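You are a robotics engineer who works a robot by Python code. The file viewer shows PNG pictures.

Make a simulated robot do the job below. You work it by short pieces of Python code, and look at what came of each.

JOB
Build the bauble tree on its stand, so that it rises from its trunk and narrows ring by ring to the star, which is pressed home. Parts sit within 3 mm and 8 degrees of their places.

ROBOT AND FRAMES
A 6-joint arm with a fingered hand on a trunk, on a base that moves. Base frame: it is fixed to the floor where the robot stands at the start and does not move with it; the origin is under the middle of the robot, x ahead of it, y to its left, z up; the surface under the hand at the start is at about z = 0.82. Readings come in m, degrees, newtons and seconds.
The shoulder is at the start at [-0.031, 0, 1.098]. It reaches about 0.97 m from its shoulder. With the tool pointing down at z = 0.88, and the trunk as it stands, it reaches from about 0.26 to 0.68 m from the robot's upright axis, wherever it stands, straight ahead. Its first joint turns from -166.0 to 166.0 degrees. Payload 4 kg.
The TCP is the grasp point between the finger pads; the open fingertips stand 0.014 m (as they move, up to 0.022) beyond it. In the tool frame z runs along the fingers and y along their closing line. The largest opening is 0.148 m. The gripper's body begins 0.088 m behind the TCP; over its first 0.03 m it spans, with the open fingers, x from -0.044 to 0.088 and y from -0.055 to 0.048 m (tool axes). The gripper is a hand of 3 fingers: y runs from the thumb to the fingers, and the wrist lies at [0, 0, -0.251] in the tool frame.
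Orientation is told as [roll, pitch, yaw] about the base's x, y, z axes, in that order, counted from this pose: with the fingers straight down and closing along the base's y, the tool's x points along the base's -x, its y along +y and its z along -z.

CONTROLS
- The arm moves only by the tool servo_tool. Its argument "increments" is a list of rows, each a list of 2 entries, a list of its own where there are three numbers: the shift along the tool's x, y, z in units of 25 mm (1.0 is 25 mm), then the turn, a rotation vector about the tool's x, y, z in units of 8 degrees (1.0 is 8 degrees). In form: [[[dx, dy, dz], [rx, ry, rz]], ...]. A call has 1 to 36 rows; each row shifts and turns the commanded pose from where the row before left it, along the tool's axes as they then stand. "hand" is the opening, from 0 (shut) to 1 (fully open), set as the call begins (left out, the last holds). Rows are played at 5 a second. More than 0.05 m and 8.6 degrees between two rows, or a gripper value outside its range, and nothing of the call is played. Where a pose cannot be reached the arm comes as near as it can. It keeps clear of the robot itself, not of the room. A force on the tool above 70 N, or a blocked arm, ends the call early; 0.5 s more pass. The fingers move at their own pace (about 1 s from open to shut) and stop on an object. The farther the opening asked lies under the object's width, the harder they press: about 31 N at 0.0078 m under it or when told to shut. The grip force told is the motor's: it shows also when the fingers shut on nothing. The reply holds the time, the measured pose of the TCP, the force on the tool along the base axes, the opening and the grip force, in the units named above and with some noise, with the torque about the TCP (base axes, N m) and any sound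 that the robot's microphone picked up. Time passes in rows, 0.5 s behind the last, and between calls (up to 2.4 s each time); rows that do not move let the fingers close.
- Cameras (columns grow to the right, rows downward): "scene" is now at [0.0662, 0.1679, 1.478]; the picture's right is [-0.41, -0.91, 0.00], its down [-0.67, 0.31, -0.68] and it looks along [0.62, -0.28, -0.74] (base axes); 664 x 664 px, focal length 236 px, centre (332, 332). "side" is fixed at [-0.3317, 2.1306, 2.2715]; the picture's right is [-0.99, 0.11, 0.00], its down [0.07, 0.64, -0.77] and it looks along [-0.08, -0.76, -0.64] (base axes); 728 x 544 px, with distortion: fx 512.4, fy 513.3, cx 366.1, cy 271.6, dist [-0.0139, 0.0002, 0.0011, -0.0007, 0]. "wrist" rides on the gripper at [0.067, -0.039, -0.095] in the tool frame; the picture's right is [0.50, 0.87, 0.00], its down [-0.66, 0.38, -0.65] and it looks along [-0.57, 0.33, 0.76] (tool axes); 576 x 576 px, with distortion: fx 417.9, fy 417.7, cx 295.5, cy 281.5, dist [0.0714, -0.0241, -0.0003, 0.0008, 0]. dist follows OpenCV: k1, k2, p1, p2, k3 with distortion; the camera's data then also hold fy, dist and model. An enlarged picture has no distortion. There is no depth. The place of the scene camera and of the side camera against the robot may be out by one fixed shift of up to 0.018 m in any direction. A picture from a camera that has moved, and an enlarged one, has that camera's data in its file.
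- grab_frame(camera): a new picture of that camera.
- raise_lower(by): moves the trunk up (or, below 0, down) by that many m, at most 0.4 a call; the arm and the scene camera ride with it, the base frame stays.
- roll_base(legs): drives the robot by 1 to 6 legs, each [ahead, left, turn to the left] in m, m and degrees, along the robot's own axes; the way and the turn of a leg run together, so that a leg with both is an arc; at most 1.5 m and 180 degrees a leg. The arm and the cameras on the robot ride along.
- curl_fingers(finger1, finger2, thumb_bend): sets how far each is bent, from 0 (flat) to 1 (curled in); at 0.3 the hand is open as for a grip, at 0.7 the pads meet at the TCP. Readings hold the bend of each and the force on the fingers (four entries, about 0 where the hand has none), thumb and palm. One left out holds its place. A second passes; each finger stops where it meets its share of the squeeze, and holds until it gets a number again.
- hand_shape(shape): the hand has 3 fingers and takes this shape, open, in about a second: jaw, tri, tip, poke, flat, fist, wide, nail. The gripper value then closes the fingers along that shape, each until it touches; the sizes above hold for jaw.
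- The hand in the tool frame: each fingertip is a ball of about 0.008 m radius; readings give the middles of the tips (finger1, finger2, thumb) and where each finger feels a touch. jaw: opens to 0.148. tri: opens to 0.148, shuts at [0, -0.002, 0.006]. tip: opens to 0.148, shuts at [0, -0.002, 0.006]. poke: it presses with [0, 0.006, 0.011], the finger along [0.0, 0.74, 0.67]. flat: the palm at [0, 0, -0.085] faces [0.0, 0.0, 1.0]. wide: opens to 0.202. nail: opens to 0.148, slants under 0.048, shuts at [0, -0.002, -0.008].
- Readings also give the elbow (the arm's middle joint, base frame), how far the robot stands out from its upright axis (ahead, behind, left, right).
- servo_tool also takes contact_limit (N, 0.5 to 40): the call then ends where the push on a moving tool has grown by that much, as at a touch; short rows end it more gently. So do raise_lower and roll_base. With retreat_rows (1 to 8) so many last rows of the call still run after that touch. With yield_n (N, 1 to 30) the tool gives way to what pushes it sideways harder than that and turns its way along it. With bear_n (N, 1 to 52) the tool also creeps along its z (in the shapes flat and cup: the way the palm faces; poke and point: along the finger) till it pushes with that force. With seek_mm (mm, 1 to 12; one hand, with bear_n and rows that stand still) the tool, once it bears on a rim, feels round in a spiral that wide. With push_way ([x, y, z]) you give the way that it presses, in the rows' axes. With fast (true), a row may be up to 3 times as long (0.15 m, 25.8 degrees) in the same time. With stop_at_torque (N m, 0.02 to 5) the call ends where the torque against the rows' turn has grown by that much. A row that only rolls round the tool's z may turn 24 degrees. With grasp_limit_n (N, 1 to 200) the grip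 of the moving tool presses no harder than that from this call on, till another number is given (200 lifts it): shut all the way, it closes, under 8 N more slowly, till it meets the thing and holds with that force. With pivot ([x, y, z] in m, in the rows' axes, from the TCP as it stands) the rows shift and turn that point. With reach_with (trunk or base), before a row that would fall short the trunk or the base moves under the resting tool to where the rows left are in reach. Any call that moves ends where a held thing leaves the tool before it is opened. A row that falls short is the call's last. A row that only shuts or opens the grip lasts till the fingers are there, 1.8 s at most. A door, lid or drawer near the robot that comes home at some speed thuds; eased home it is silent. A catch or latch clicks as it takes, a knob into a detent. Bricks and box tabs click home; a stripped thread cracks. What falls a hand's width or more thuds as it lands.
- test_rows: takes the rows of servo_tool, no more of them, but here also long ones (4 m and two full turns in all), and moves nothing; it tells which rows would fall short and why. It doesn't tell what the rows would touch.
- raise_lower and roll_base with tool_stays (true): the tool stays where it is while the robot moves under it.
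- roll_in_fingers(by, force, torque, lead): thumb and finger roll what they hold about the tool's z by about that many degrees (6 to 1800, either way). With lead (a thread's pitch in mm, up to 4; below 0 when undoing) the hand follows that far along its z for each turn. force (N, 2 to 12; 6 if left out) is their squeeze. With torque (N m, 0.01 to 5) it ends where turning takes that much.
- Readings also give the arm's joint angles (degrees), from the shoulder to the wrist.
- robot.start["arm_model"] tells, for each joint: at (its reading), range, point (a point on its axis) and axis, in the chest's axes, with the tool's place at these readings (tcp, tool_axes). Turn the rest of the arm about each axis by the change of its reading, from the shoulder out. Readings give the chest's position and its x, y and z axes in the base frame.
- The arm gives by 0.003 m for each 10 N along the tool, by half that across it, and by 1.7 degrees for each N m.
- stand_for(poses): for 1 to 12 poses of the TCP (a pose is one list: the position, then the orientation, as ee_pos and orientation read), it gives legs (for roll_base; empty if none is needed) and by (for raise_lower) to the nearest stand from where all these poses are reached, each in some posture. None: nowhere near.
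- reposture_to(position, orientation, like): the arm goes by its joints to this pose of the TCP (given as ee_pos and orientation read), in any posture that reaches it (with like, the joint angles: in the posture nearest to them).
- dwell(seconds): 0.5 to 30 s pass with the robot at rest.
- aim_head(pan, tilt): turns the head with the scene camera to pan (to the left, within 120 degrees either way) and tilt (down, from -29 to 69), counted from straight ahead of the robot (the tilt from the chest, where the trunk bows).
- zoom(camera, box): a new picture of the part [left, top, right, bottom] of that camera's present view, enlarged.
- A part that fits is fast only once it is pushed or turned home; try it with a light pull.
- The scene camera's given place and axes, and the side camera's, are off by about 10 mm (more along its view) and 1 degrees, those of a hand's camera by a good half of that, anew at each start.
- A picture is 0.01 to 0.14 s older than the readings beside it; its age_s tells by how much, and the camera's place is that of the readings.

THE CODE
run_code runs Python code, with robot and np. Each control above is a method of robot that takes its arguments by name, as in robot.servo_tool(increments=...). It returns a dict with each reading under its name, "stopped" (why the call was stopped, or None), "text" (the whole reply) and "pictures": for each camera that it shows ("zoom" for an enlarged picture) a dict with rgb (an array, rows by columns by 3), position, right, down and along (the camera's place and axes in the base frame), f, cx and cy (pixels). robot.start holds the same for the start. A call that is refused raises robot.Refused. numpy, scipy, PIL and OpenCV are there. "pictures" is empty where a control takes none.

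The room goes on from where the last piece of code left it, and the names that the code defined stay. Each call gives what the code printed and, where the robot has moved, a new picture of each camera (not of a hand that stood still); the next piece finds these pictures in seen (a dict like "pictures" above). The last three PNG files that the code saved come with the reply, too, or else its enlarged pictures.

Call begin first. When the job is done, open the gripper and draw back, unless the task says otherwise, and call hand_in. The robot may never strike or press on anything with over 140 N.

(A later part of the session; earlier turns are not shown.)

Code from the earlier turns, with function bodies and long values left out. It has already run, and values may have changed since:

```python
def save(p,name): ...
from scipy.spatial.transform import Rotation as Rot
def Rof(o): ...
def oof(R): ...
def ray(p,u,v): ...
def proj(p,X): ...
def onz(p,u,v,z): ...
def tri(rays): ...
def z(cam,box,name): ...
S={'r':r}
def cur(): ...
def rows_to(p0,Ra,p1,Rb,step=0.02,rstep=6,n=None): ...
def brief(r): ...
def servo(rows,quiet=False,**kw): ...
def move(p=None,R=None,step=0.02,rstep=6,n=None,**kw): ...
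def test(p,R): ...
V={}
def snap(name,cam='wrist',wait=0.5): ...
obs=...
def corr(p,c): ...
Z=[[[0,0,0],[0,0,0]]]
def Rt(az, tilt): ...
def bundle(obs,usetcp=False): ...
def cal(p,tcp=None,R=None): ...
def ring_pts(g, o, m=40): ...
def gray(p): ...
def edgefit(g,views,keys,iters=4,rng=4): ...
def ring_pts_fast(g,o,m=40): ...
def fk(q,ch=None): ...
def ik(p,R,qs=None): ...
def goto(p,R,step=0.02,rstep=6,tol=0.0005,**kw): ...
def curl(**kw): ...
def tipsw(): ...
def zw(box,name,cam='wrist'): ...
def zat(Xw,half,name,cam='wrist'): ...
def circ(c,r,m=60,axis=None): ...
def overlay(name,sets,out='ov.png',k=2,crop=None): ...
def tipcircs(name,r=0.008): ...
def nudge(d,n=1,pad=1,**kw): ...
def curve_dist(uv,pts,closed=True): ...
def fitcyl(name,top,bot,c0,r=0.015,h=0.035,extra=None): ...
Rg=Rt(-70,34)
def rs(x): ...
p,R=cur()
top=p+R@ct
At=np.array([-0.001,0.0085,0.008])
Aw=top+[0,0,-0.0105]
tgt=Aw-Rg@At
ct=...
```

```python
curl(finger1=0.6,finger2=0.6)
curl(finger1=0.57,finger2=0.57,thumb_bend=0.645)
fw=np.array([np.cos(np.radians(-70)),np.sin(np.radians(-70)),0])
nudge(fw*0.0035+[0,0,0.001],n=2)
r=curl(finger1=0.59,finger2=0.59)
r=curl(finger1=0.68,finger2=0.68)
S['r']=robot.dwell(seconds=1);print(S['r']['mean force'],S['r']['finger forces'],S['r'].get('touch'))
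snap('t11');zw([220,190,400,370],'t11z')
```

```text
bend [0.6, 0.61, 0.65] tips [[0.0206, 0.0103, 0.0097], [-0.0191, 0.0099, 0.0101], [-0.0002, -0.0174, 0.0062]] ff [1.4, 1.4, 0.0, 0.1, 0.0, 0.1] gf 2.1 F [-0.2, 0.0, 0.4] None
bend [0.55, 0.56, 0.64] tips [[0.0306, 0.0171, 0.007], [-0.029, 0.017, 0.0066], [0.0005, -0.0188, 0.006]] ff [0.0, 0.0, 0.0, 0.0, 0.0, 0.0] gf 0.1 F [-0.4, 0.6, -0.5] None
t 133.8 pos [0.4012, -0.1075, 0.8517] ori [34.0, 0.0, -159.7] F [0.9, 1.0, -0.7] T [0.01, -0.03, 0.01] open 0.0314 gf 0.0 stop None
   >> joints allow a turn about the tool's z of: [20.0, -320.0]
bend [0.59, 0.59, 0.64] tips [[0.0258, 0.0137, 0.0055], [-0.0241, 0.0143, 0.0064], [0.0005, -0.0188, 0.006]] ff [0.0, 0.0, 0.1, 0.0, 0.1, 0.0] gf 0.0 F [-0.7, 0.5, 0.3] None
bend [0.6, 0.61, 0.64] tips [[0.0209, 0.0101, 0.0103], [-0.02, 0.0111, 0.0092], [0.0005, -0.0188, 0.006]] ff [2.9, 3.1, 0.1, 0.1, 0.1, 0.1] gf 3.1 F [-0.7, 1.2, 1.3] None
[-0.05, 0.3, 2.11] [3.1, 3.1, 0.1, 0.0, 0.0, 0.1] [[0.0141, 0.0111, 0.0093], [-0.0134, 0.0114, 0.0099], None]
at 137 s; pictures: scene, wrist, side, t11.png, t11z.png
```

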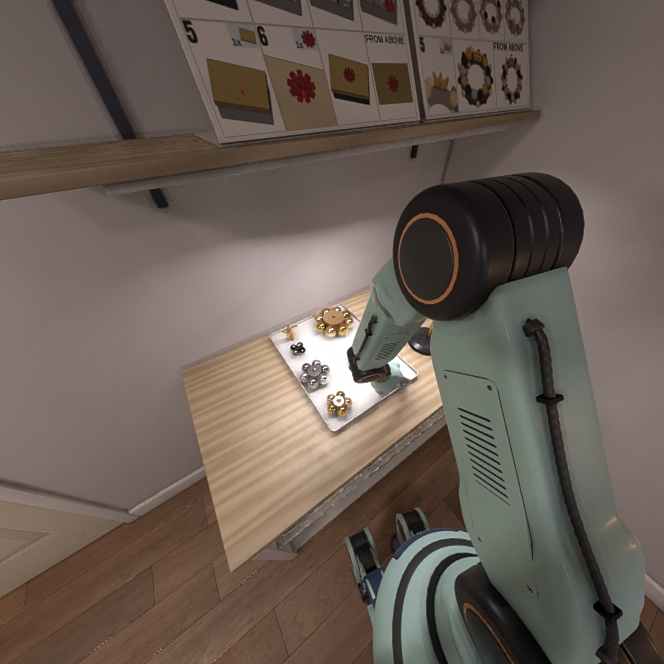

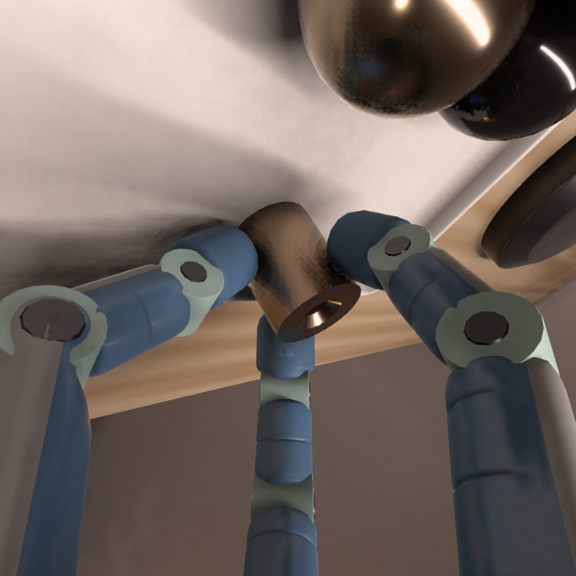

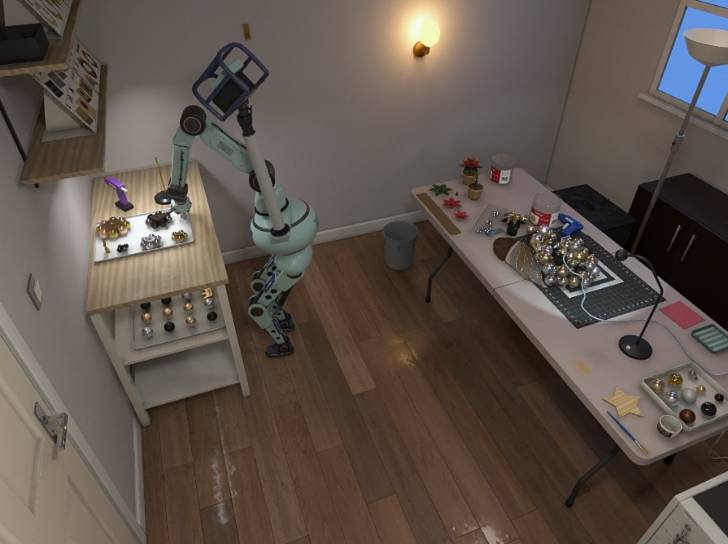

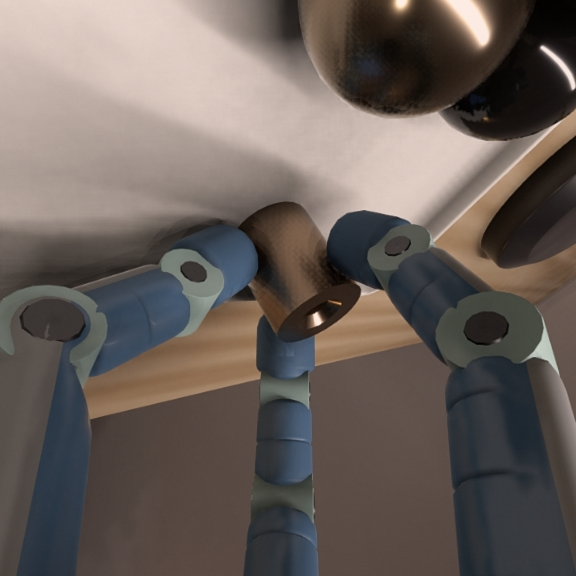

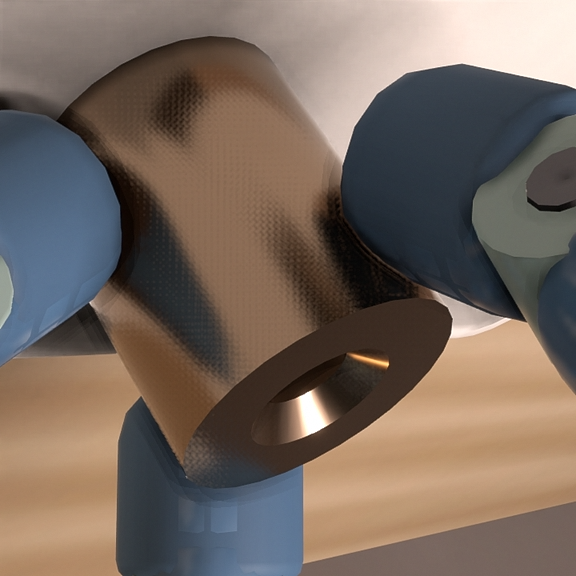

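```python
ct,at=fitcyl('t11z',[(184,466),(190,482),(215,488),(265,480),(330,452),(400,398),(446,343),(452,316),(438,301),(412,299),(350,316),(280,353),(220,400)],[(60,118),(90,89),(140,56),(205,37),(243,41)],top)
for d in [0.002,0.002,0.002]:
    r=nudge([0,0,d],n=2,pad=3,quiet=True);print(r['ee_pos'],r.get('mean force'),r['finger forces'],r['fingertips'],r.get('touch'))
    if r['stopped']: break
snap('t12');zw([220,190,400,370],'t12z')
```

```text
top [ 0.4034 -0.1172  0.8594] axis [-0.004  -0.0089  1.    ] lean 0.5602802020932963 rms 0.8538871977128145 sd [0.0001 0.0002 0.0001 0.0029 0.0029]
tool top [-0.0013  0.0125 -0.0002] axis [-0.0051  0.5664 -0.8241] tilt 34.50141681330864
[0.4014, -0.1063, 0.8532] [-0.1, -0.01, 0.07] [3.0, 3.0, 0.0, 0.1, 0.1, 0.0] [[0.02, 0.0105, 0.0101], [-0.0199, 0.01, 0.0101], [0.0005, -0.0188, 0.006]] [[0.0139, 0.0105, 0.0095], [-0.0142, 0.0097, 0.0101], None]
[0.4015, -0.1062, 0.8553] [0.17, 0.23, -0.23] [3.0, 3.0, 0.0, 0.1, 0.0, 0.0] [[0.02, 0.0105, 0.0101], [-0.0199, 0.01, 0.0101], [0.0005, -0.0188, 0.006]] [[0.0139, 0.0115, 0.0103], [-0.0135, 0.0097, 0.0098], None]
[0.4001, -0.1062, 0.8575] [0.04, 0.15, -0.64] [3.0, 2.9, 0.1, 0.0, 0.0, 0.0] [[0.02, 0.0105, 0.0101], [-0.0199, 0.01, 0.0101], [0.0005, -0.0188, 0.006]] [[0.014, 0.011, 0.0093], [-0.0137, 0.0105, 0.0101], None]
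at 141 s; pictures: scene, wrist, side, ov.png, t12.png, t12z.png
```

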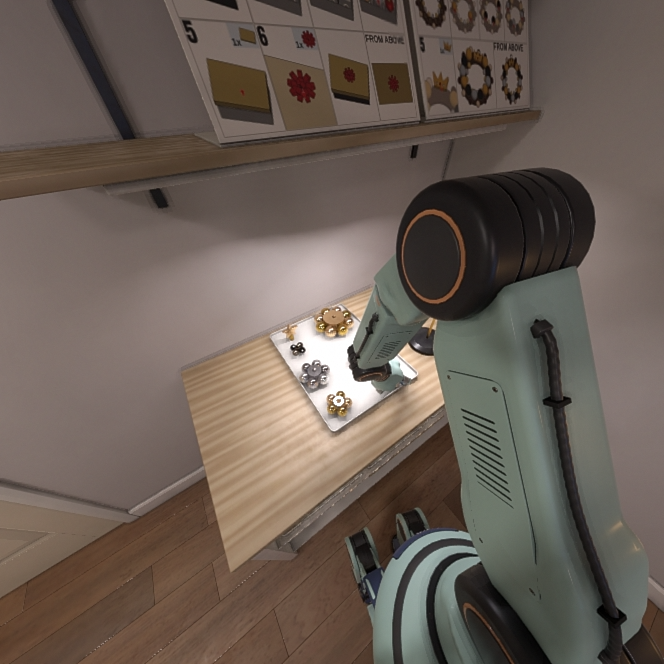

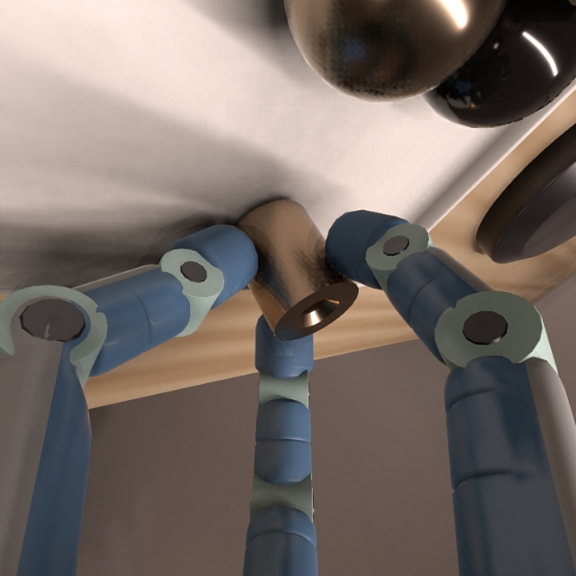

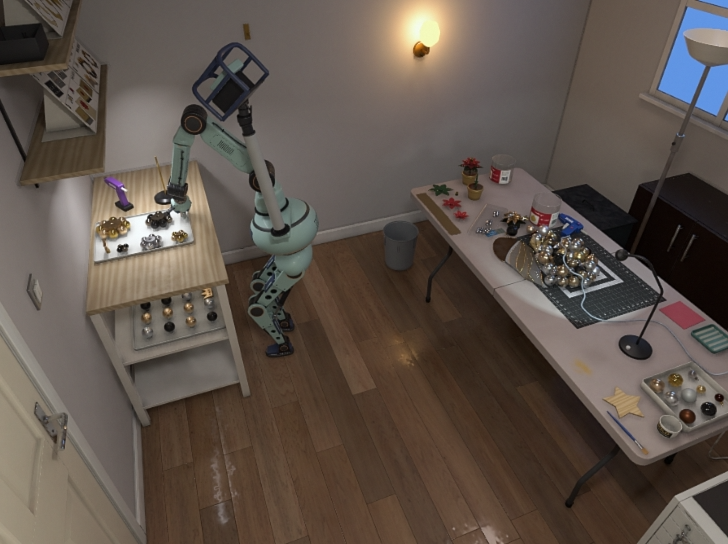

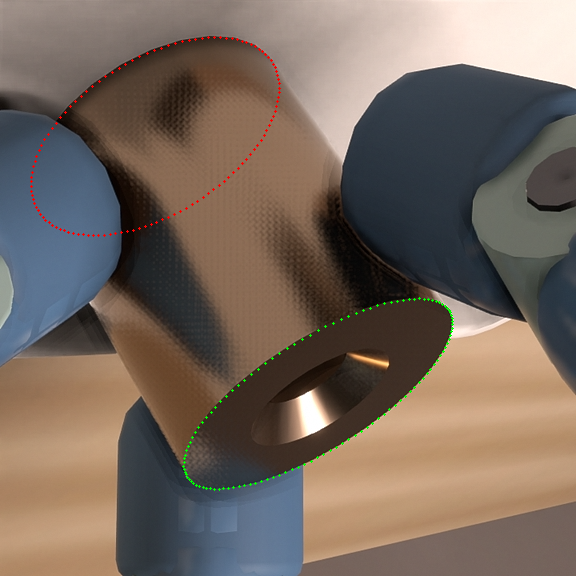

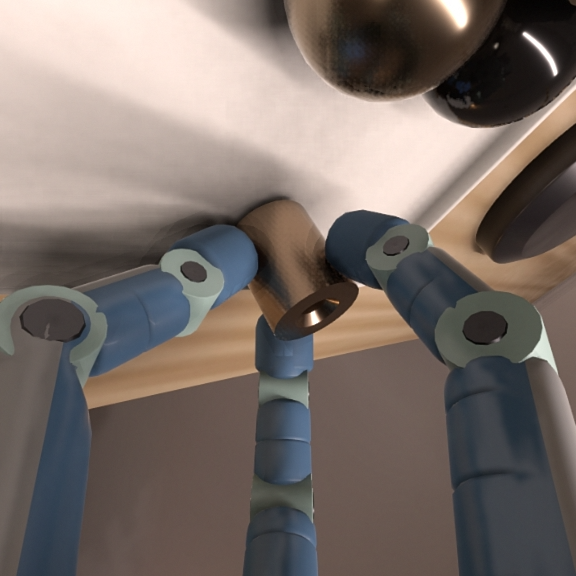

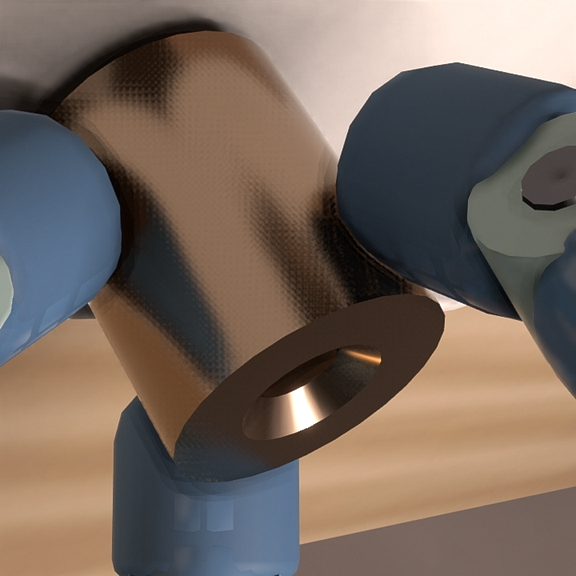

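```python
r=curl(finger1=0.68,finger2=0.68)
S['r']=robot.dwell(seconds=2);print(S['r']['mean force'],S['r']['finger forces'],S['r'].get('touch'))
r=nudge([0,0,0.006],n=2,pad=3,quiet=True);print(r['ee_pos'],r.get('mean force'),r['finger forces'],r['fingertips'],r.get('touch'))
snap('t12');zw([220,190,400,370],'t12z')
```

```text
bend [0.61, 0.62, 0.63] tips [[0.0198, 0.009, 0.0096], [-0.0183, 0.0085, 0.009], [0.0005, -0.0188, 0.006]] ff [5.3, 5.3, 0.0, 0.0, 0.6, 0.1] gf 5.8 F [0.0, 0.3, 0.7] None
[-0.14, -0.09, 0.02] [5.5, 5.2, 0.0, 0.0, 0.7, 0.0] [[0.0135, 0.0091, 0.0088], [-0.0138, 0.009, 0.0082], [0.0002, -0.0126, 0.0086]]
[0.4001, -0.1066, 0.8637] [-0.17, 0.06, -0.26] [5.3, 5.4, 0.0, 0.1, 0.7, 0.0] [[0.0198, 0.009, 0.0096], [-0.0183, 0.0085, 0.009], [0.0006, -0.0187, 0.0047]] [[0.0141, 0.0092, 0.0094], [-0.0144, 0.0082, 0.0089], [0.0004, -0.013, 0.0083]]
at 146 s; pictures: scene, wrist, side, t12.png, t12z.png
```

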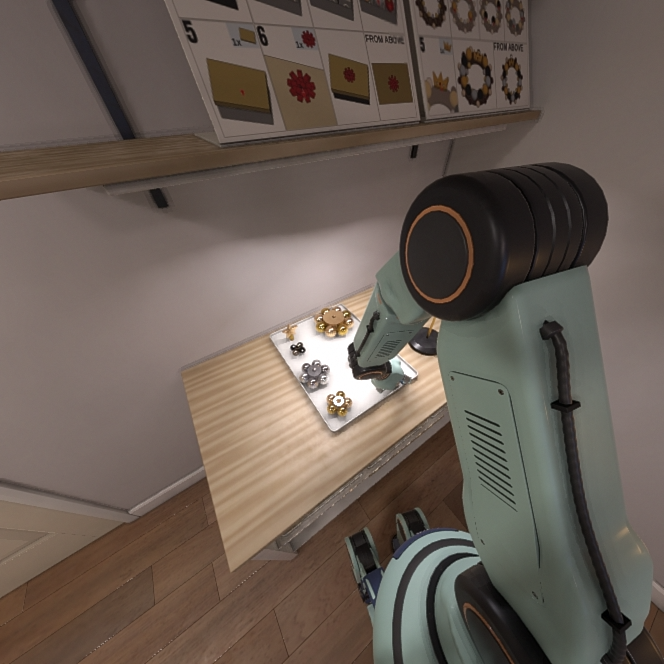

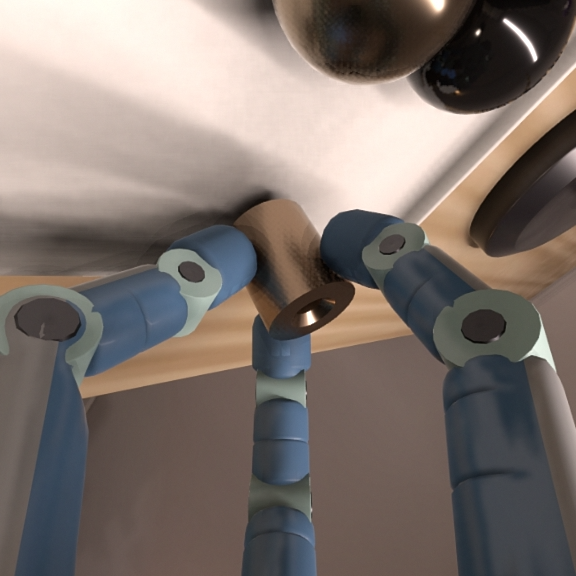

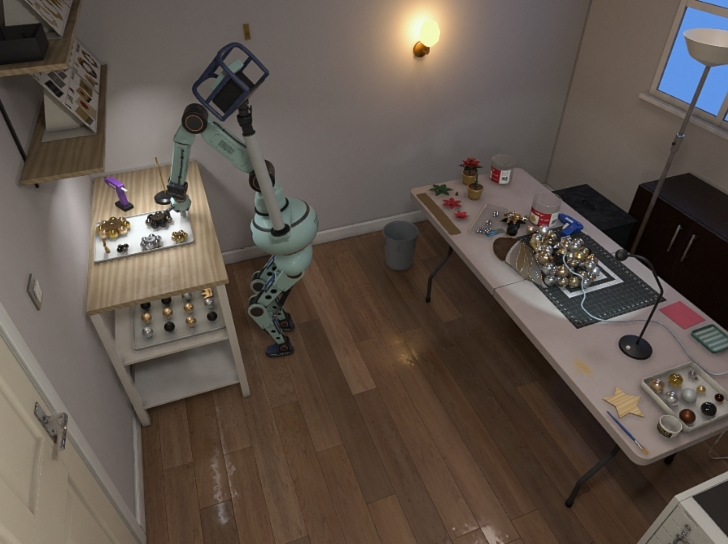

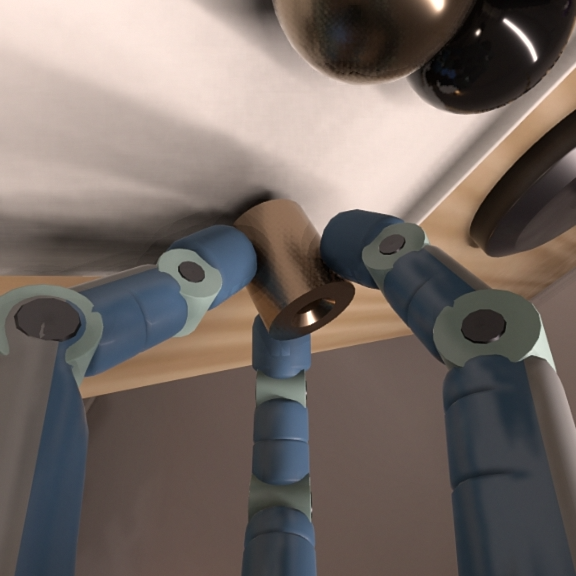

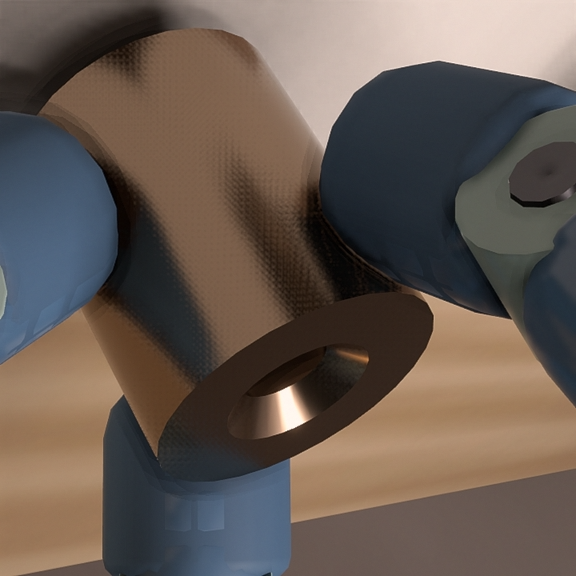

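```python
ct,at=fitcyl('t12z',[(158,455),(166,473),(195,481),(245,473),(310,446),(380,395),(427,342),(434,312),(420,295),(392,292),(330,307),(260,341),(195,390)],[(40,112),(70,81),(120,48),(185,29),(222,32)],top+[0,0,.012])
print('rod offset at palm',ct+at*((-0.085-ct[2])/at[2]))
def upright(az,at):
    R=Rt(az,np.degrees(np.arctan2(at[1],-at[2])));a=R@at;v=np.cross(a,[0,0,1.]);
    return Rot.from_rotvec(v).as_matrix()@R
ROD=np.array([0.5281,-0.3075,1.068])
Ru=upright(-60,at);bt=ct-at*0.035
p,R=cur()
r=move([0.42,-0.12,0.96],Ru,step=0.012)
if not r['stopped']: r=move([0.46,-0.2,1.11],Ru,step=0.015)
if not r['stopped']: r=goto(ROD+[0,0,0.02]-Ru@bt,Ru,step=0.012)
print(r['joint angles'],r['finger forces'])
snap('t13');zw([190,150,410,370],'t13z')
```

```text
top [ 0.4014 -0.115   0.8696] axis [-0.0149  0.0048  0.9999] lean 0.8953974325216678 rms 1.0758029004057157 sd [0.0001 0.0002 0.0001 0.003  0.0028]
tool top [-0.0016  0.0102 -0.0002] axis [-0.0123  0.5511 -0.8343] tilt 33.44561699928557
rod offset at palm [-0.0029  0.0662 -0.085 ]
t 147.9 pos [0.42, -0.1199, 0.9588] ori [33.5, -0.7, -150.2] F [-0.7, 1.2, 0.0] T [-0.01, 0.04, 0.04] open 0.0196 gf 5.6 stop None
   >> touch: [[0.0137, 0.0088, 0.0086], [-0.0138, 0.0093, 0.0095], [-0.0008, -0.0132, 0.0083]]
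   >> joints allow a turn about the tool's z of: [50.0, -290.0]
t 150.7 pos [0.4595, -0.2027, 1.1115] ori [33.5, -0.7, -150.1] F [0.5, 0.1, 0.0] T [-0.01, -0.01, 0.0] open 0.0196 gf 5.9 stop None
   >> touch: [[0.0135, 0.0087, 0.0091], [-0.0144, 0.0088, 0.0086], [-0.0006, -0.0135, 0.0085]]
   >> joints allow a turn about the tool's z of: [100.0, -240.0]
t 155.2 pos [0.5235, -0.2987, 1.1169] ori [33.9, -1.0, -149.9] F [-0.2, -0.4, 0.9] T [-0.01, 0.01, -0.02] open 0.0195 gf 5.7 stop None
   >> touch: [[0.0136, 0.0086, 0.0093], [-0.0139, 0.0092, 0.0083], [0.0002, -0.0129, 0.0087]]
   >> joints allow a turn about the tool's z of: [110.0, -220.0]
[21.5, 15.6, 0.0, 89.1, -26.7, 43.6, 54.8] [5.4, 5.4, 0.0, 0.0, 0.5, 0.0]
at 156 s; pictures: scene, wrist, side, ov.png, t13.png, t13z.png
```

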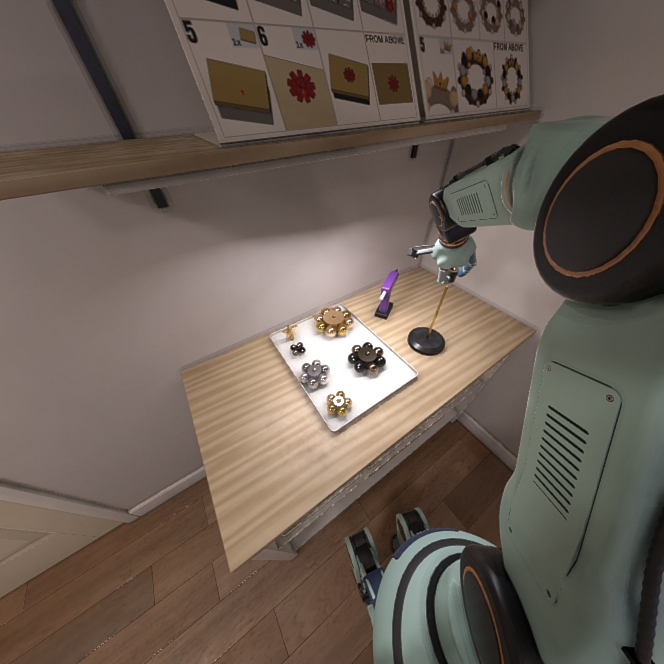

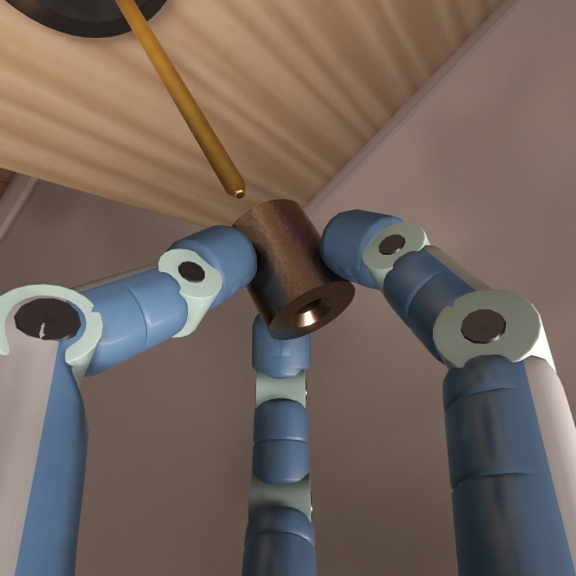

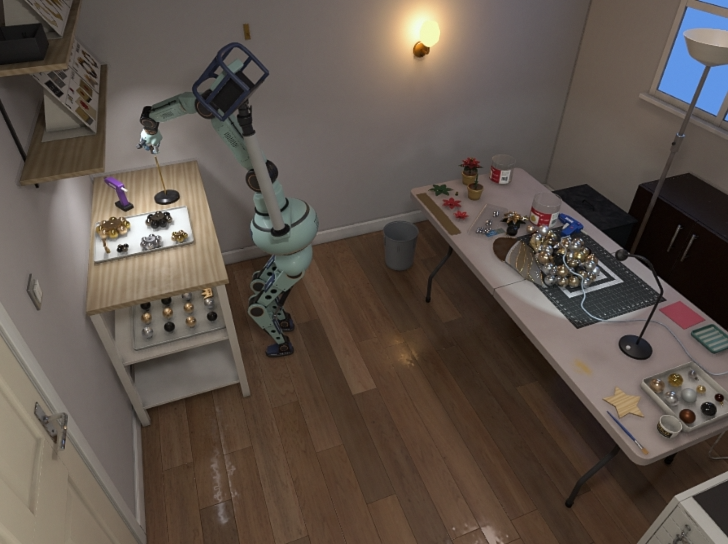

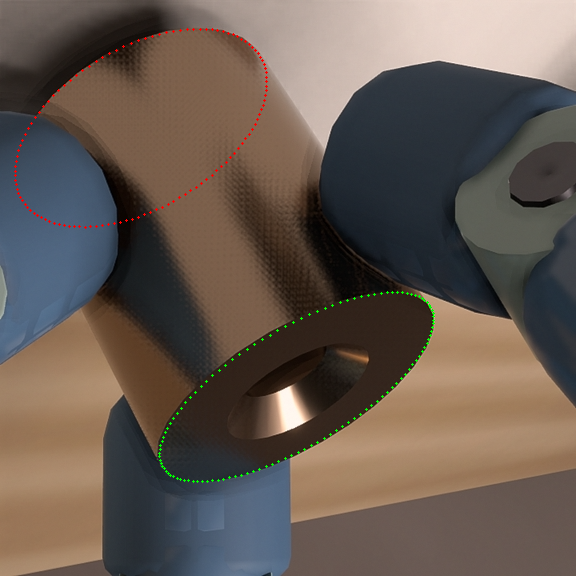

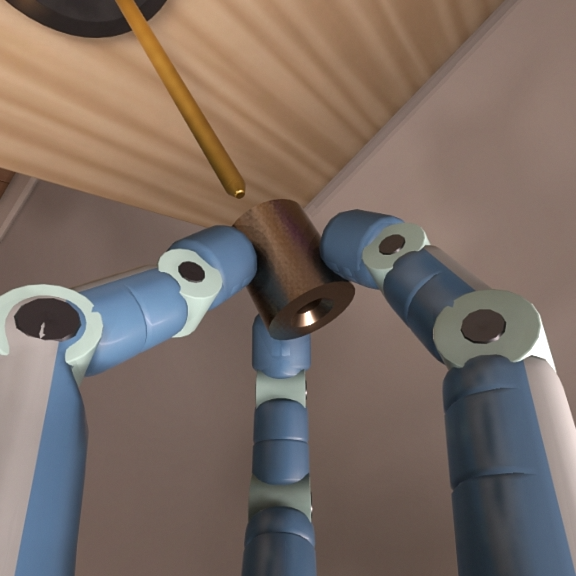

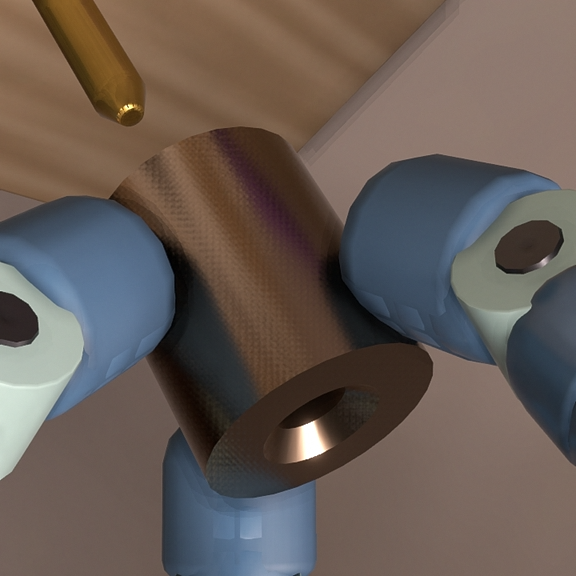

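```python
q=cal(V['t13z']);p,R=cur()
tip=onz(q,129,117,1.068);print('tip',tip,'sleeve bottom',p+R@bt,'axis',R@at)
print('dist',np.linalg.norm(tip-q['position']),q['f'])
o=q['position']
rays=[ray(cal(V[v]),*obs[v]['rt']) for v in ['v7','v8','v9']]+[ray(q,129,117)];print(tri(rays))
# rod width from side edges
for u,v in [(33,0),(92,104),(101,0),(143,82)]:
    o,d=ray(q,u,v);n=np.cross(d,[0,0,1.]);n/=np.linalg.norm(n);print(round(float(n@(tip-o)),4))
overlay('t13z',[circ(p+R@ct,.015,120,R@at),circ(p+R@bt,.015,120,R@at),np.array([p+R@(bt-at*s) for s in np.linspace(0,.05,26)])],k=1)
```

```text
tip [ 0.5252 -0.3069  1.068 ] sleeve bottom [ 0.5263 -0.307   1.0878] axis [-0.001   0.0086  1.    ]
dist 0.15885019028760392 1099.4
(array([ 0.5267, -0.3066,  1.0688]), [np.float64(0.0016056288858689372), np.float64(0.0006929323560204751), np.float64(0.0015844437609979273), np.float64(0.001394280660113529)])
-0.0034
-0.0036
0.0054
0.0043
at 156 s; pictures: ov.png
```

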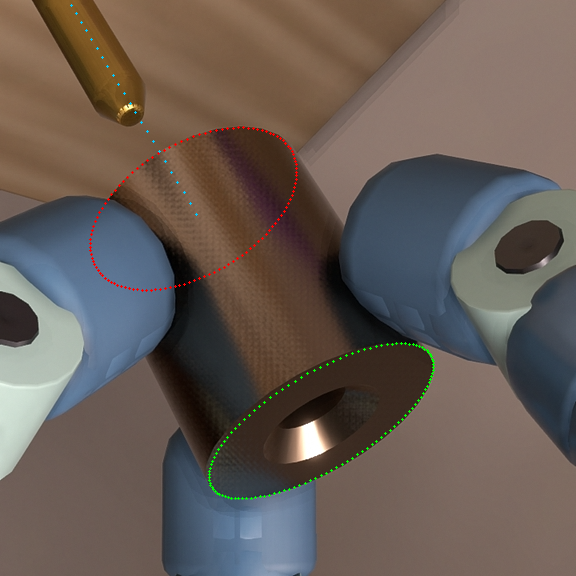

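```python
def st(r): print('pos',r['ee_pos'],'ori',r['orientation'],'Fm',r.get('mean force'),'T',r['ft_torque'],'ff',r['finger forces'],r['stopped'])
r=nudge([-0.0007,0.0003,-0.012],n=3,pad=2,quiet=True);st(r)
for i in range(4):
    r=nudge([0,0,-0.012],n=4,pad=3,contact_limit=2.5,quiet=True);st(r)
    if r['stopped']: break
snap('t14');zw([190,150,410,370],'t14z')
```

```text
pos [0.5245, -0.2972, 1.1044] ori [33.9, -0.9, -149.9] Fm [0.09, -0.03, -0.56] T [0.01, 0.04, -0.01] ff [5.3, 5.5, 0.0, 0.1, 0.6, 0.1] None
pos [0.525, -0.2988, 1.0935] ori [33.9, -0.9, -149.9] Fm [0.13, 0.07, -0.69] T [0.02, 0.01, 0.02] ff [5.5, 5.4, 0.0, 0.0, 0.5, 0.0] None
pos [0.5238, -0.2981, 1.0793] ori [33.9, -0.9, -149.9] Fm [-0.63, -0.18, -0.02] T [0.02, 0.02, 0.01] ff [5.4, 5.8, 0.0, 0.0, 0.6, 0.0] None
pos [0.5241, -0.2979, 1.0681] ori [33.9, -0.9, -149.9] Fm [-0.18, -1.34, 0.39] T [-0.02, 0.01, 0.02] ff [5.2, 5.8, 0.0, 0.0, 0.0, 0.1] None
pos [0.5238, -0.2989, 1.0562] ori [33.9, -0.9, -149.9] Fm [0.2, -0.44, 0.08] T [0.03, 0.03, 0.01] ff [5.4, 5.4, 0.1, 0.0, 0.1, 0.0] None
at 164 s; pictures: scene, wrist, side, t14.png, t14z.png
```

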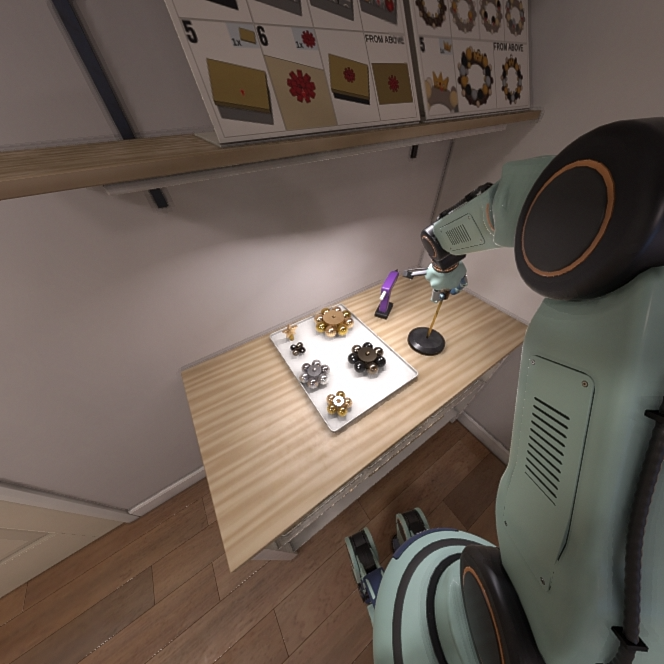

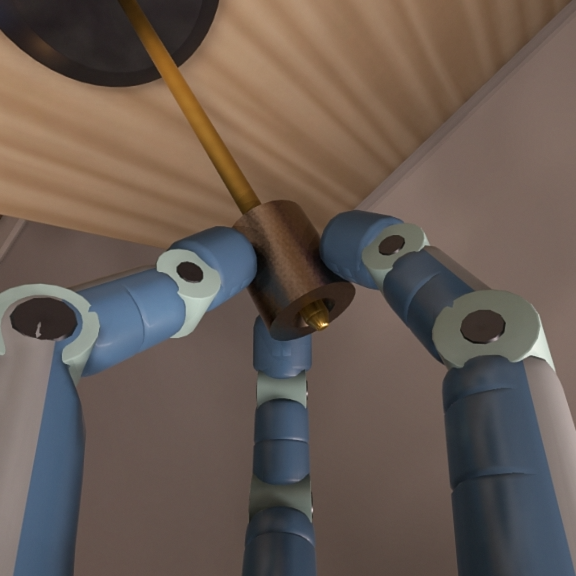

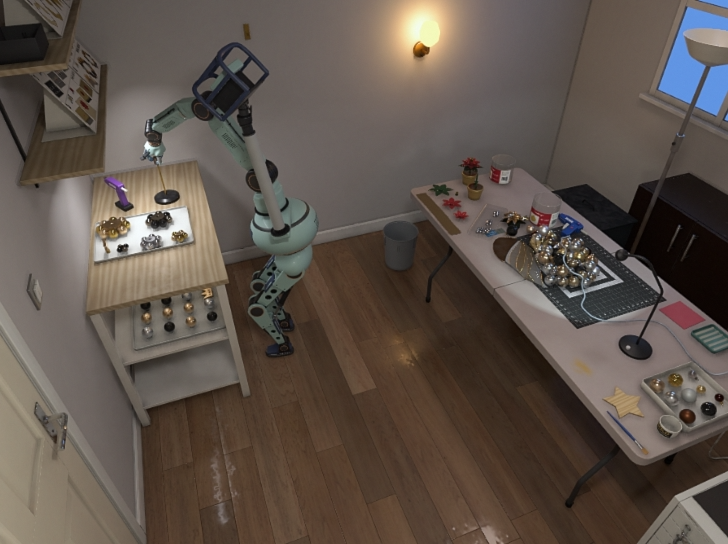

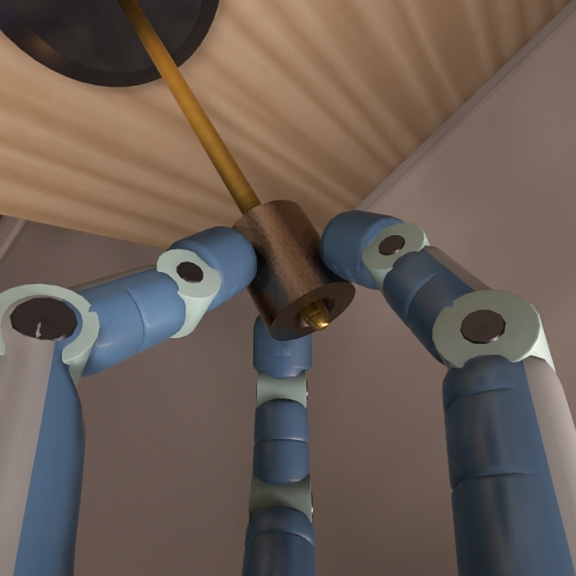

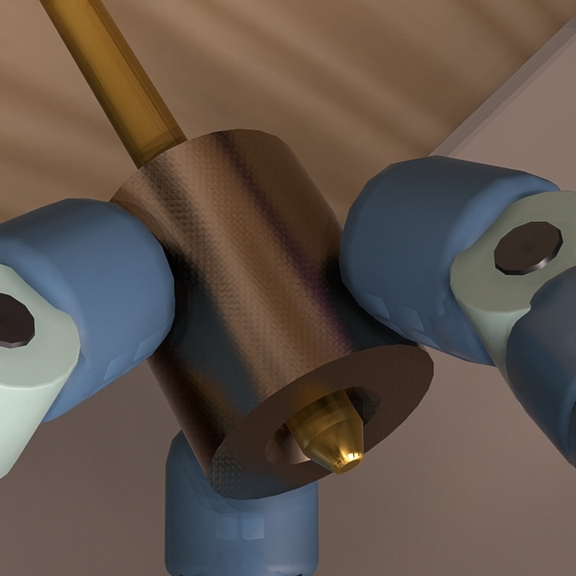

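```python
def slide(ztarget,step=0.015,lim=3,gain=0.0005,dead=0.35,first=(0,0)):
    lat=np.array(first,float)
    for i in range(30):
        dz=max(ztarget-cur()[0][2],-step)
        if dz>-0.0015: break
        r=nudge([lat[0],lat[1],dz],n=max(2,int(round(-dz/0.004))),pad=4,contact_limit=lim,quiet=True);st(r)
        if r['stopped']: break
        F=np.array(r['mean force'][:2]);lat=np.clip(np.sign(F)*np.maximum(abs(F)-dead,0)*gain*1.5,-0.001,0.001)
    return r
r=slide(0.955,first=(0,-0.0005))
snap('t15');zat([0.52,-0.3,1.02],45,'t15s','scene');zat([0.52,-0.3,1.0],45,'t15d','side')
```

```text
pos [0.5238, -0.2985, 1.0397] ori [33.9, -0.9, -149.9] Fm [0.36, -0.6, -0.01] T [0.03, 0.0, 0.0] ff [5.5, 5.4, 0.1, 0.0, 0.3, 0.0] None
pos [0.5231, -0.2997, 1.0274] ori [33.9, -0.9, -149.9] Fm [0.13, -0.39, -0.01] T [-0.02, 0.03, 0.01] ff [5.4, 5.4, 0.1, 0.0, 0.2, 0.0] None
pos [0.5253, -0.3, 1.0108] ori [33.9, -0.9, -149.9] Fm [-0.27, -1.01, 0.08] T [0.01, -0.06, -0.03] ff [5.2, 5.7, 0.0, 0.0, 0.3, 0.0] None
pos [0.5246, -0.2992, 0.9965] ori [33.9, -0.9, -149.9] Fm [-0.05, -0.18, 0.15] T [0.0, -0.01, 0.01] ff [5.5, 5.3, 0.0, 0.1, 0.1, 0.0] None
pos [0.5235, -0.3001, 0.9812] ori [33.9, -0.9, -149.9] Fm [0.08, 0.0, -0.05] T [0.02, -0.01, 0.02] ff [5.4, 5.2, 0.0, 0.0, 0.2, 0.0] None
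pos [0.5237, -0.2979, 0.9672] ori [33.9, -0.9, -149.9] Fm [0.0, -0.05, -0.22] T [0.0, 0.02, -0.02] ff [5.2, 5.5, 0.0, 0.0, 0.2, 0.1] None
pos [0.5239, -0.3, 0.9538] ori [33.9, -0.9, -149.9] Fm [0.3, -0.72, 0.04] T [0.02, 0.03, -0.01] ff [5.4, 5.6, 0.0, 0.0, 0.1, 0.1] None
at 177 s; pictures: scene, wrist, side, t15.png, t15s.png, t15d.png
```

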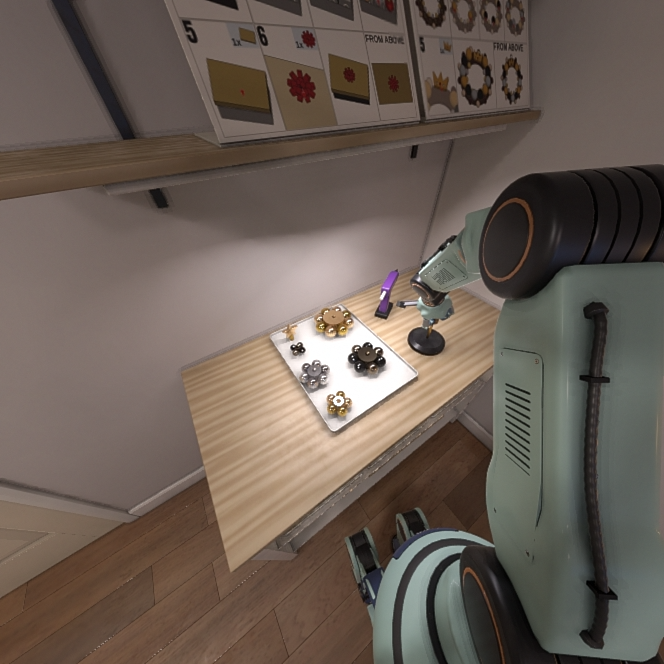

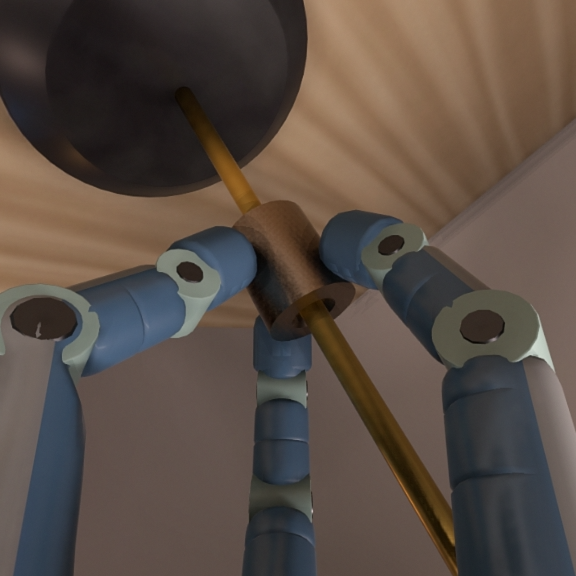

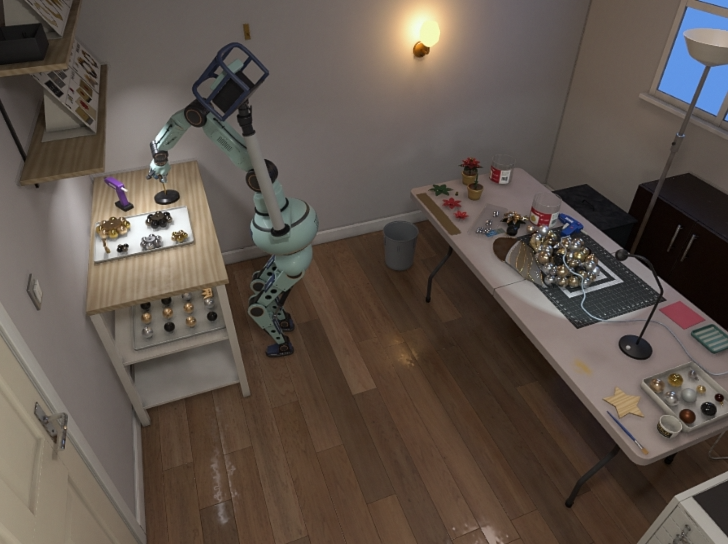

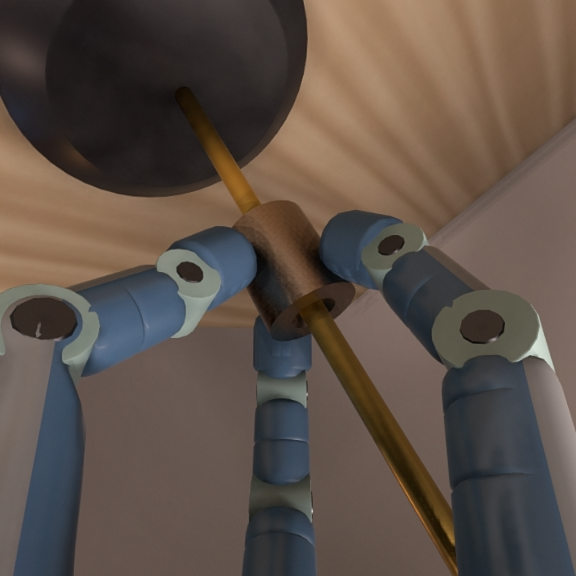

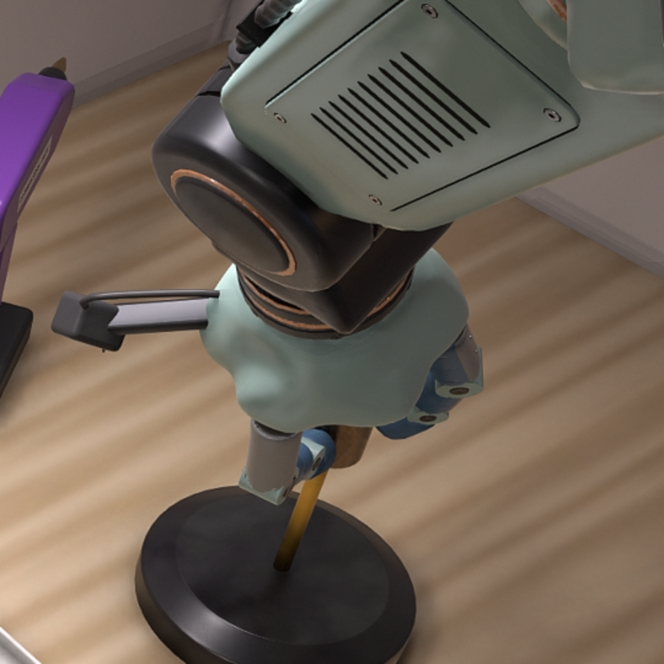

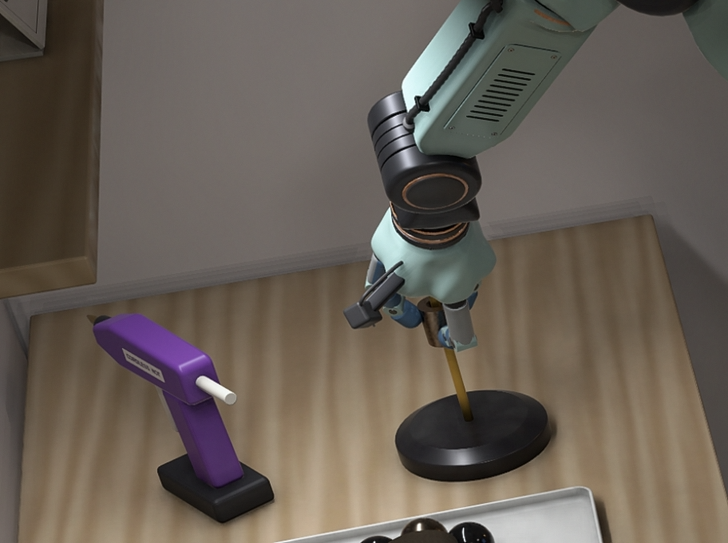

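```python
r=slide(0.882,first=(0,-0.0003))
if not r['stopped']:
    r=nudge([0,0,-0.016],n=16,pad=2,contact_limit=2.0,quiet=True);st(r)
S['r']=robot.dwell(seconds=1);st(S['r']);p,R=cur();print('bottom',p+R@bt,tipsw())
snap('t16');zw([190,150,410,370],'t16z')
```

```text
pos [0.5234, -0.2994, 0.9402] ori [33.9, -0.9, -149.9] Fm [0.28, -0.22, -0.08] T [-0.01, -0.02, -0.06] ff [5.4, 5.4, 0.0, 0.1, 0.1, 0.0] None
pos [0.5231, -0.2979, 0.9248] ori [33.9, -0.9, -149.9] Fm [-0.37, -2.0, 0.45] T [-0.01, 0.01, -0.02] ff [4.7, 6.1, 0.0, 0.0, 0.1, 0.0] None
pos [0.5251, -0.2991, 0.9115] ori [33.9, -0.9, -149.9] Fm [-0.75, -0.41, 0.15] T [0.01, -0.02, 0.02] ff [5.0, 5.9, 0.0, 0.1, 0.2, 0.0] None
pos [0.5248, -0.3, 0.8946] ori [33.9, -0.9, -149.9] Fm [-0.17, 0.11, -0.1] T [-0.02, 0.0, 0.0] ff [5.5, 5.4, 0.0, 0.0, 0.2, 0.1] None
pos [0.5248, -0.2984, 0.8824] ori [33.9, -0.9, -149.9] Fm [0.01, 0.09, -0.24] T [0.01, -0.02, 0.03] ff [5.4, 5.3, 0.0, 0.1, 0.2, 0.0] None
t 188.4 pos [0.5243, -0.3, 0.8726] ori [33.9, -0.9, -149.9] F [0.3, 0.0, 0.5] T [0.03, 0.0, 0.02] open 0.0191 gf 5.5 stop stopped in row 12: the force on the tool changed by as much as was asked; the commanded pose now lies on the row's line, as far along as the tool got
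   >> touch: [[0.014, 0.0085, 0.009], [-0.0139, 0.0088, 0.0087], -]
   >> joints allow a turn about the tool's z of: [70.0, -270.0]
   >> stopped in row 12: the force on the tool changed by as much as was asked; the commanded pose now lies on the row's line, as far along as the tool got
pos [0.5243, -0.3, 0.8726] ori [33.9, -0.9, -149.9] Fm None T [0.03, 0.0, 0.02] ff [5.9, 5.8, 0.0, 0.0, 0.2, 0.0] stopped in row 12: the force on the tool changed by as much as was asked; the commanded pose now lies on the row's line, as far along as the tool got
pos [0.5244, -0.3, 0.8726] ori [33.9, -0.9, -149.9] Fm [0.21, 0.16, 0.71] T [-0.03, -0.05, 0.0] ff [5.9, 5.9, 0.0, 0.1, 0.4, 0.1] None
bottom [ 0.5273 -0.3083  0.8435] [[ 0.5473 -0.3017  0.8697]
 [ 0.5127 -0.3218  0.8696]
 [ 0.5178 -0.2887  0.857 ]]
at 190 s; pictures: scene, wrist, side, t16.png, t16z.png
```

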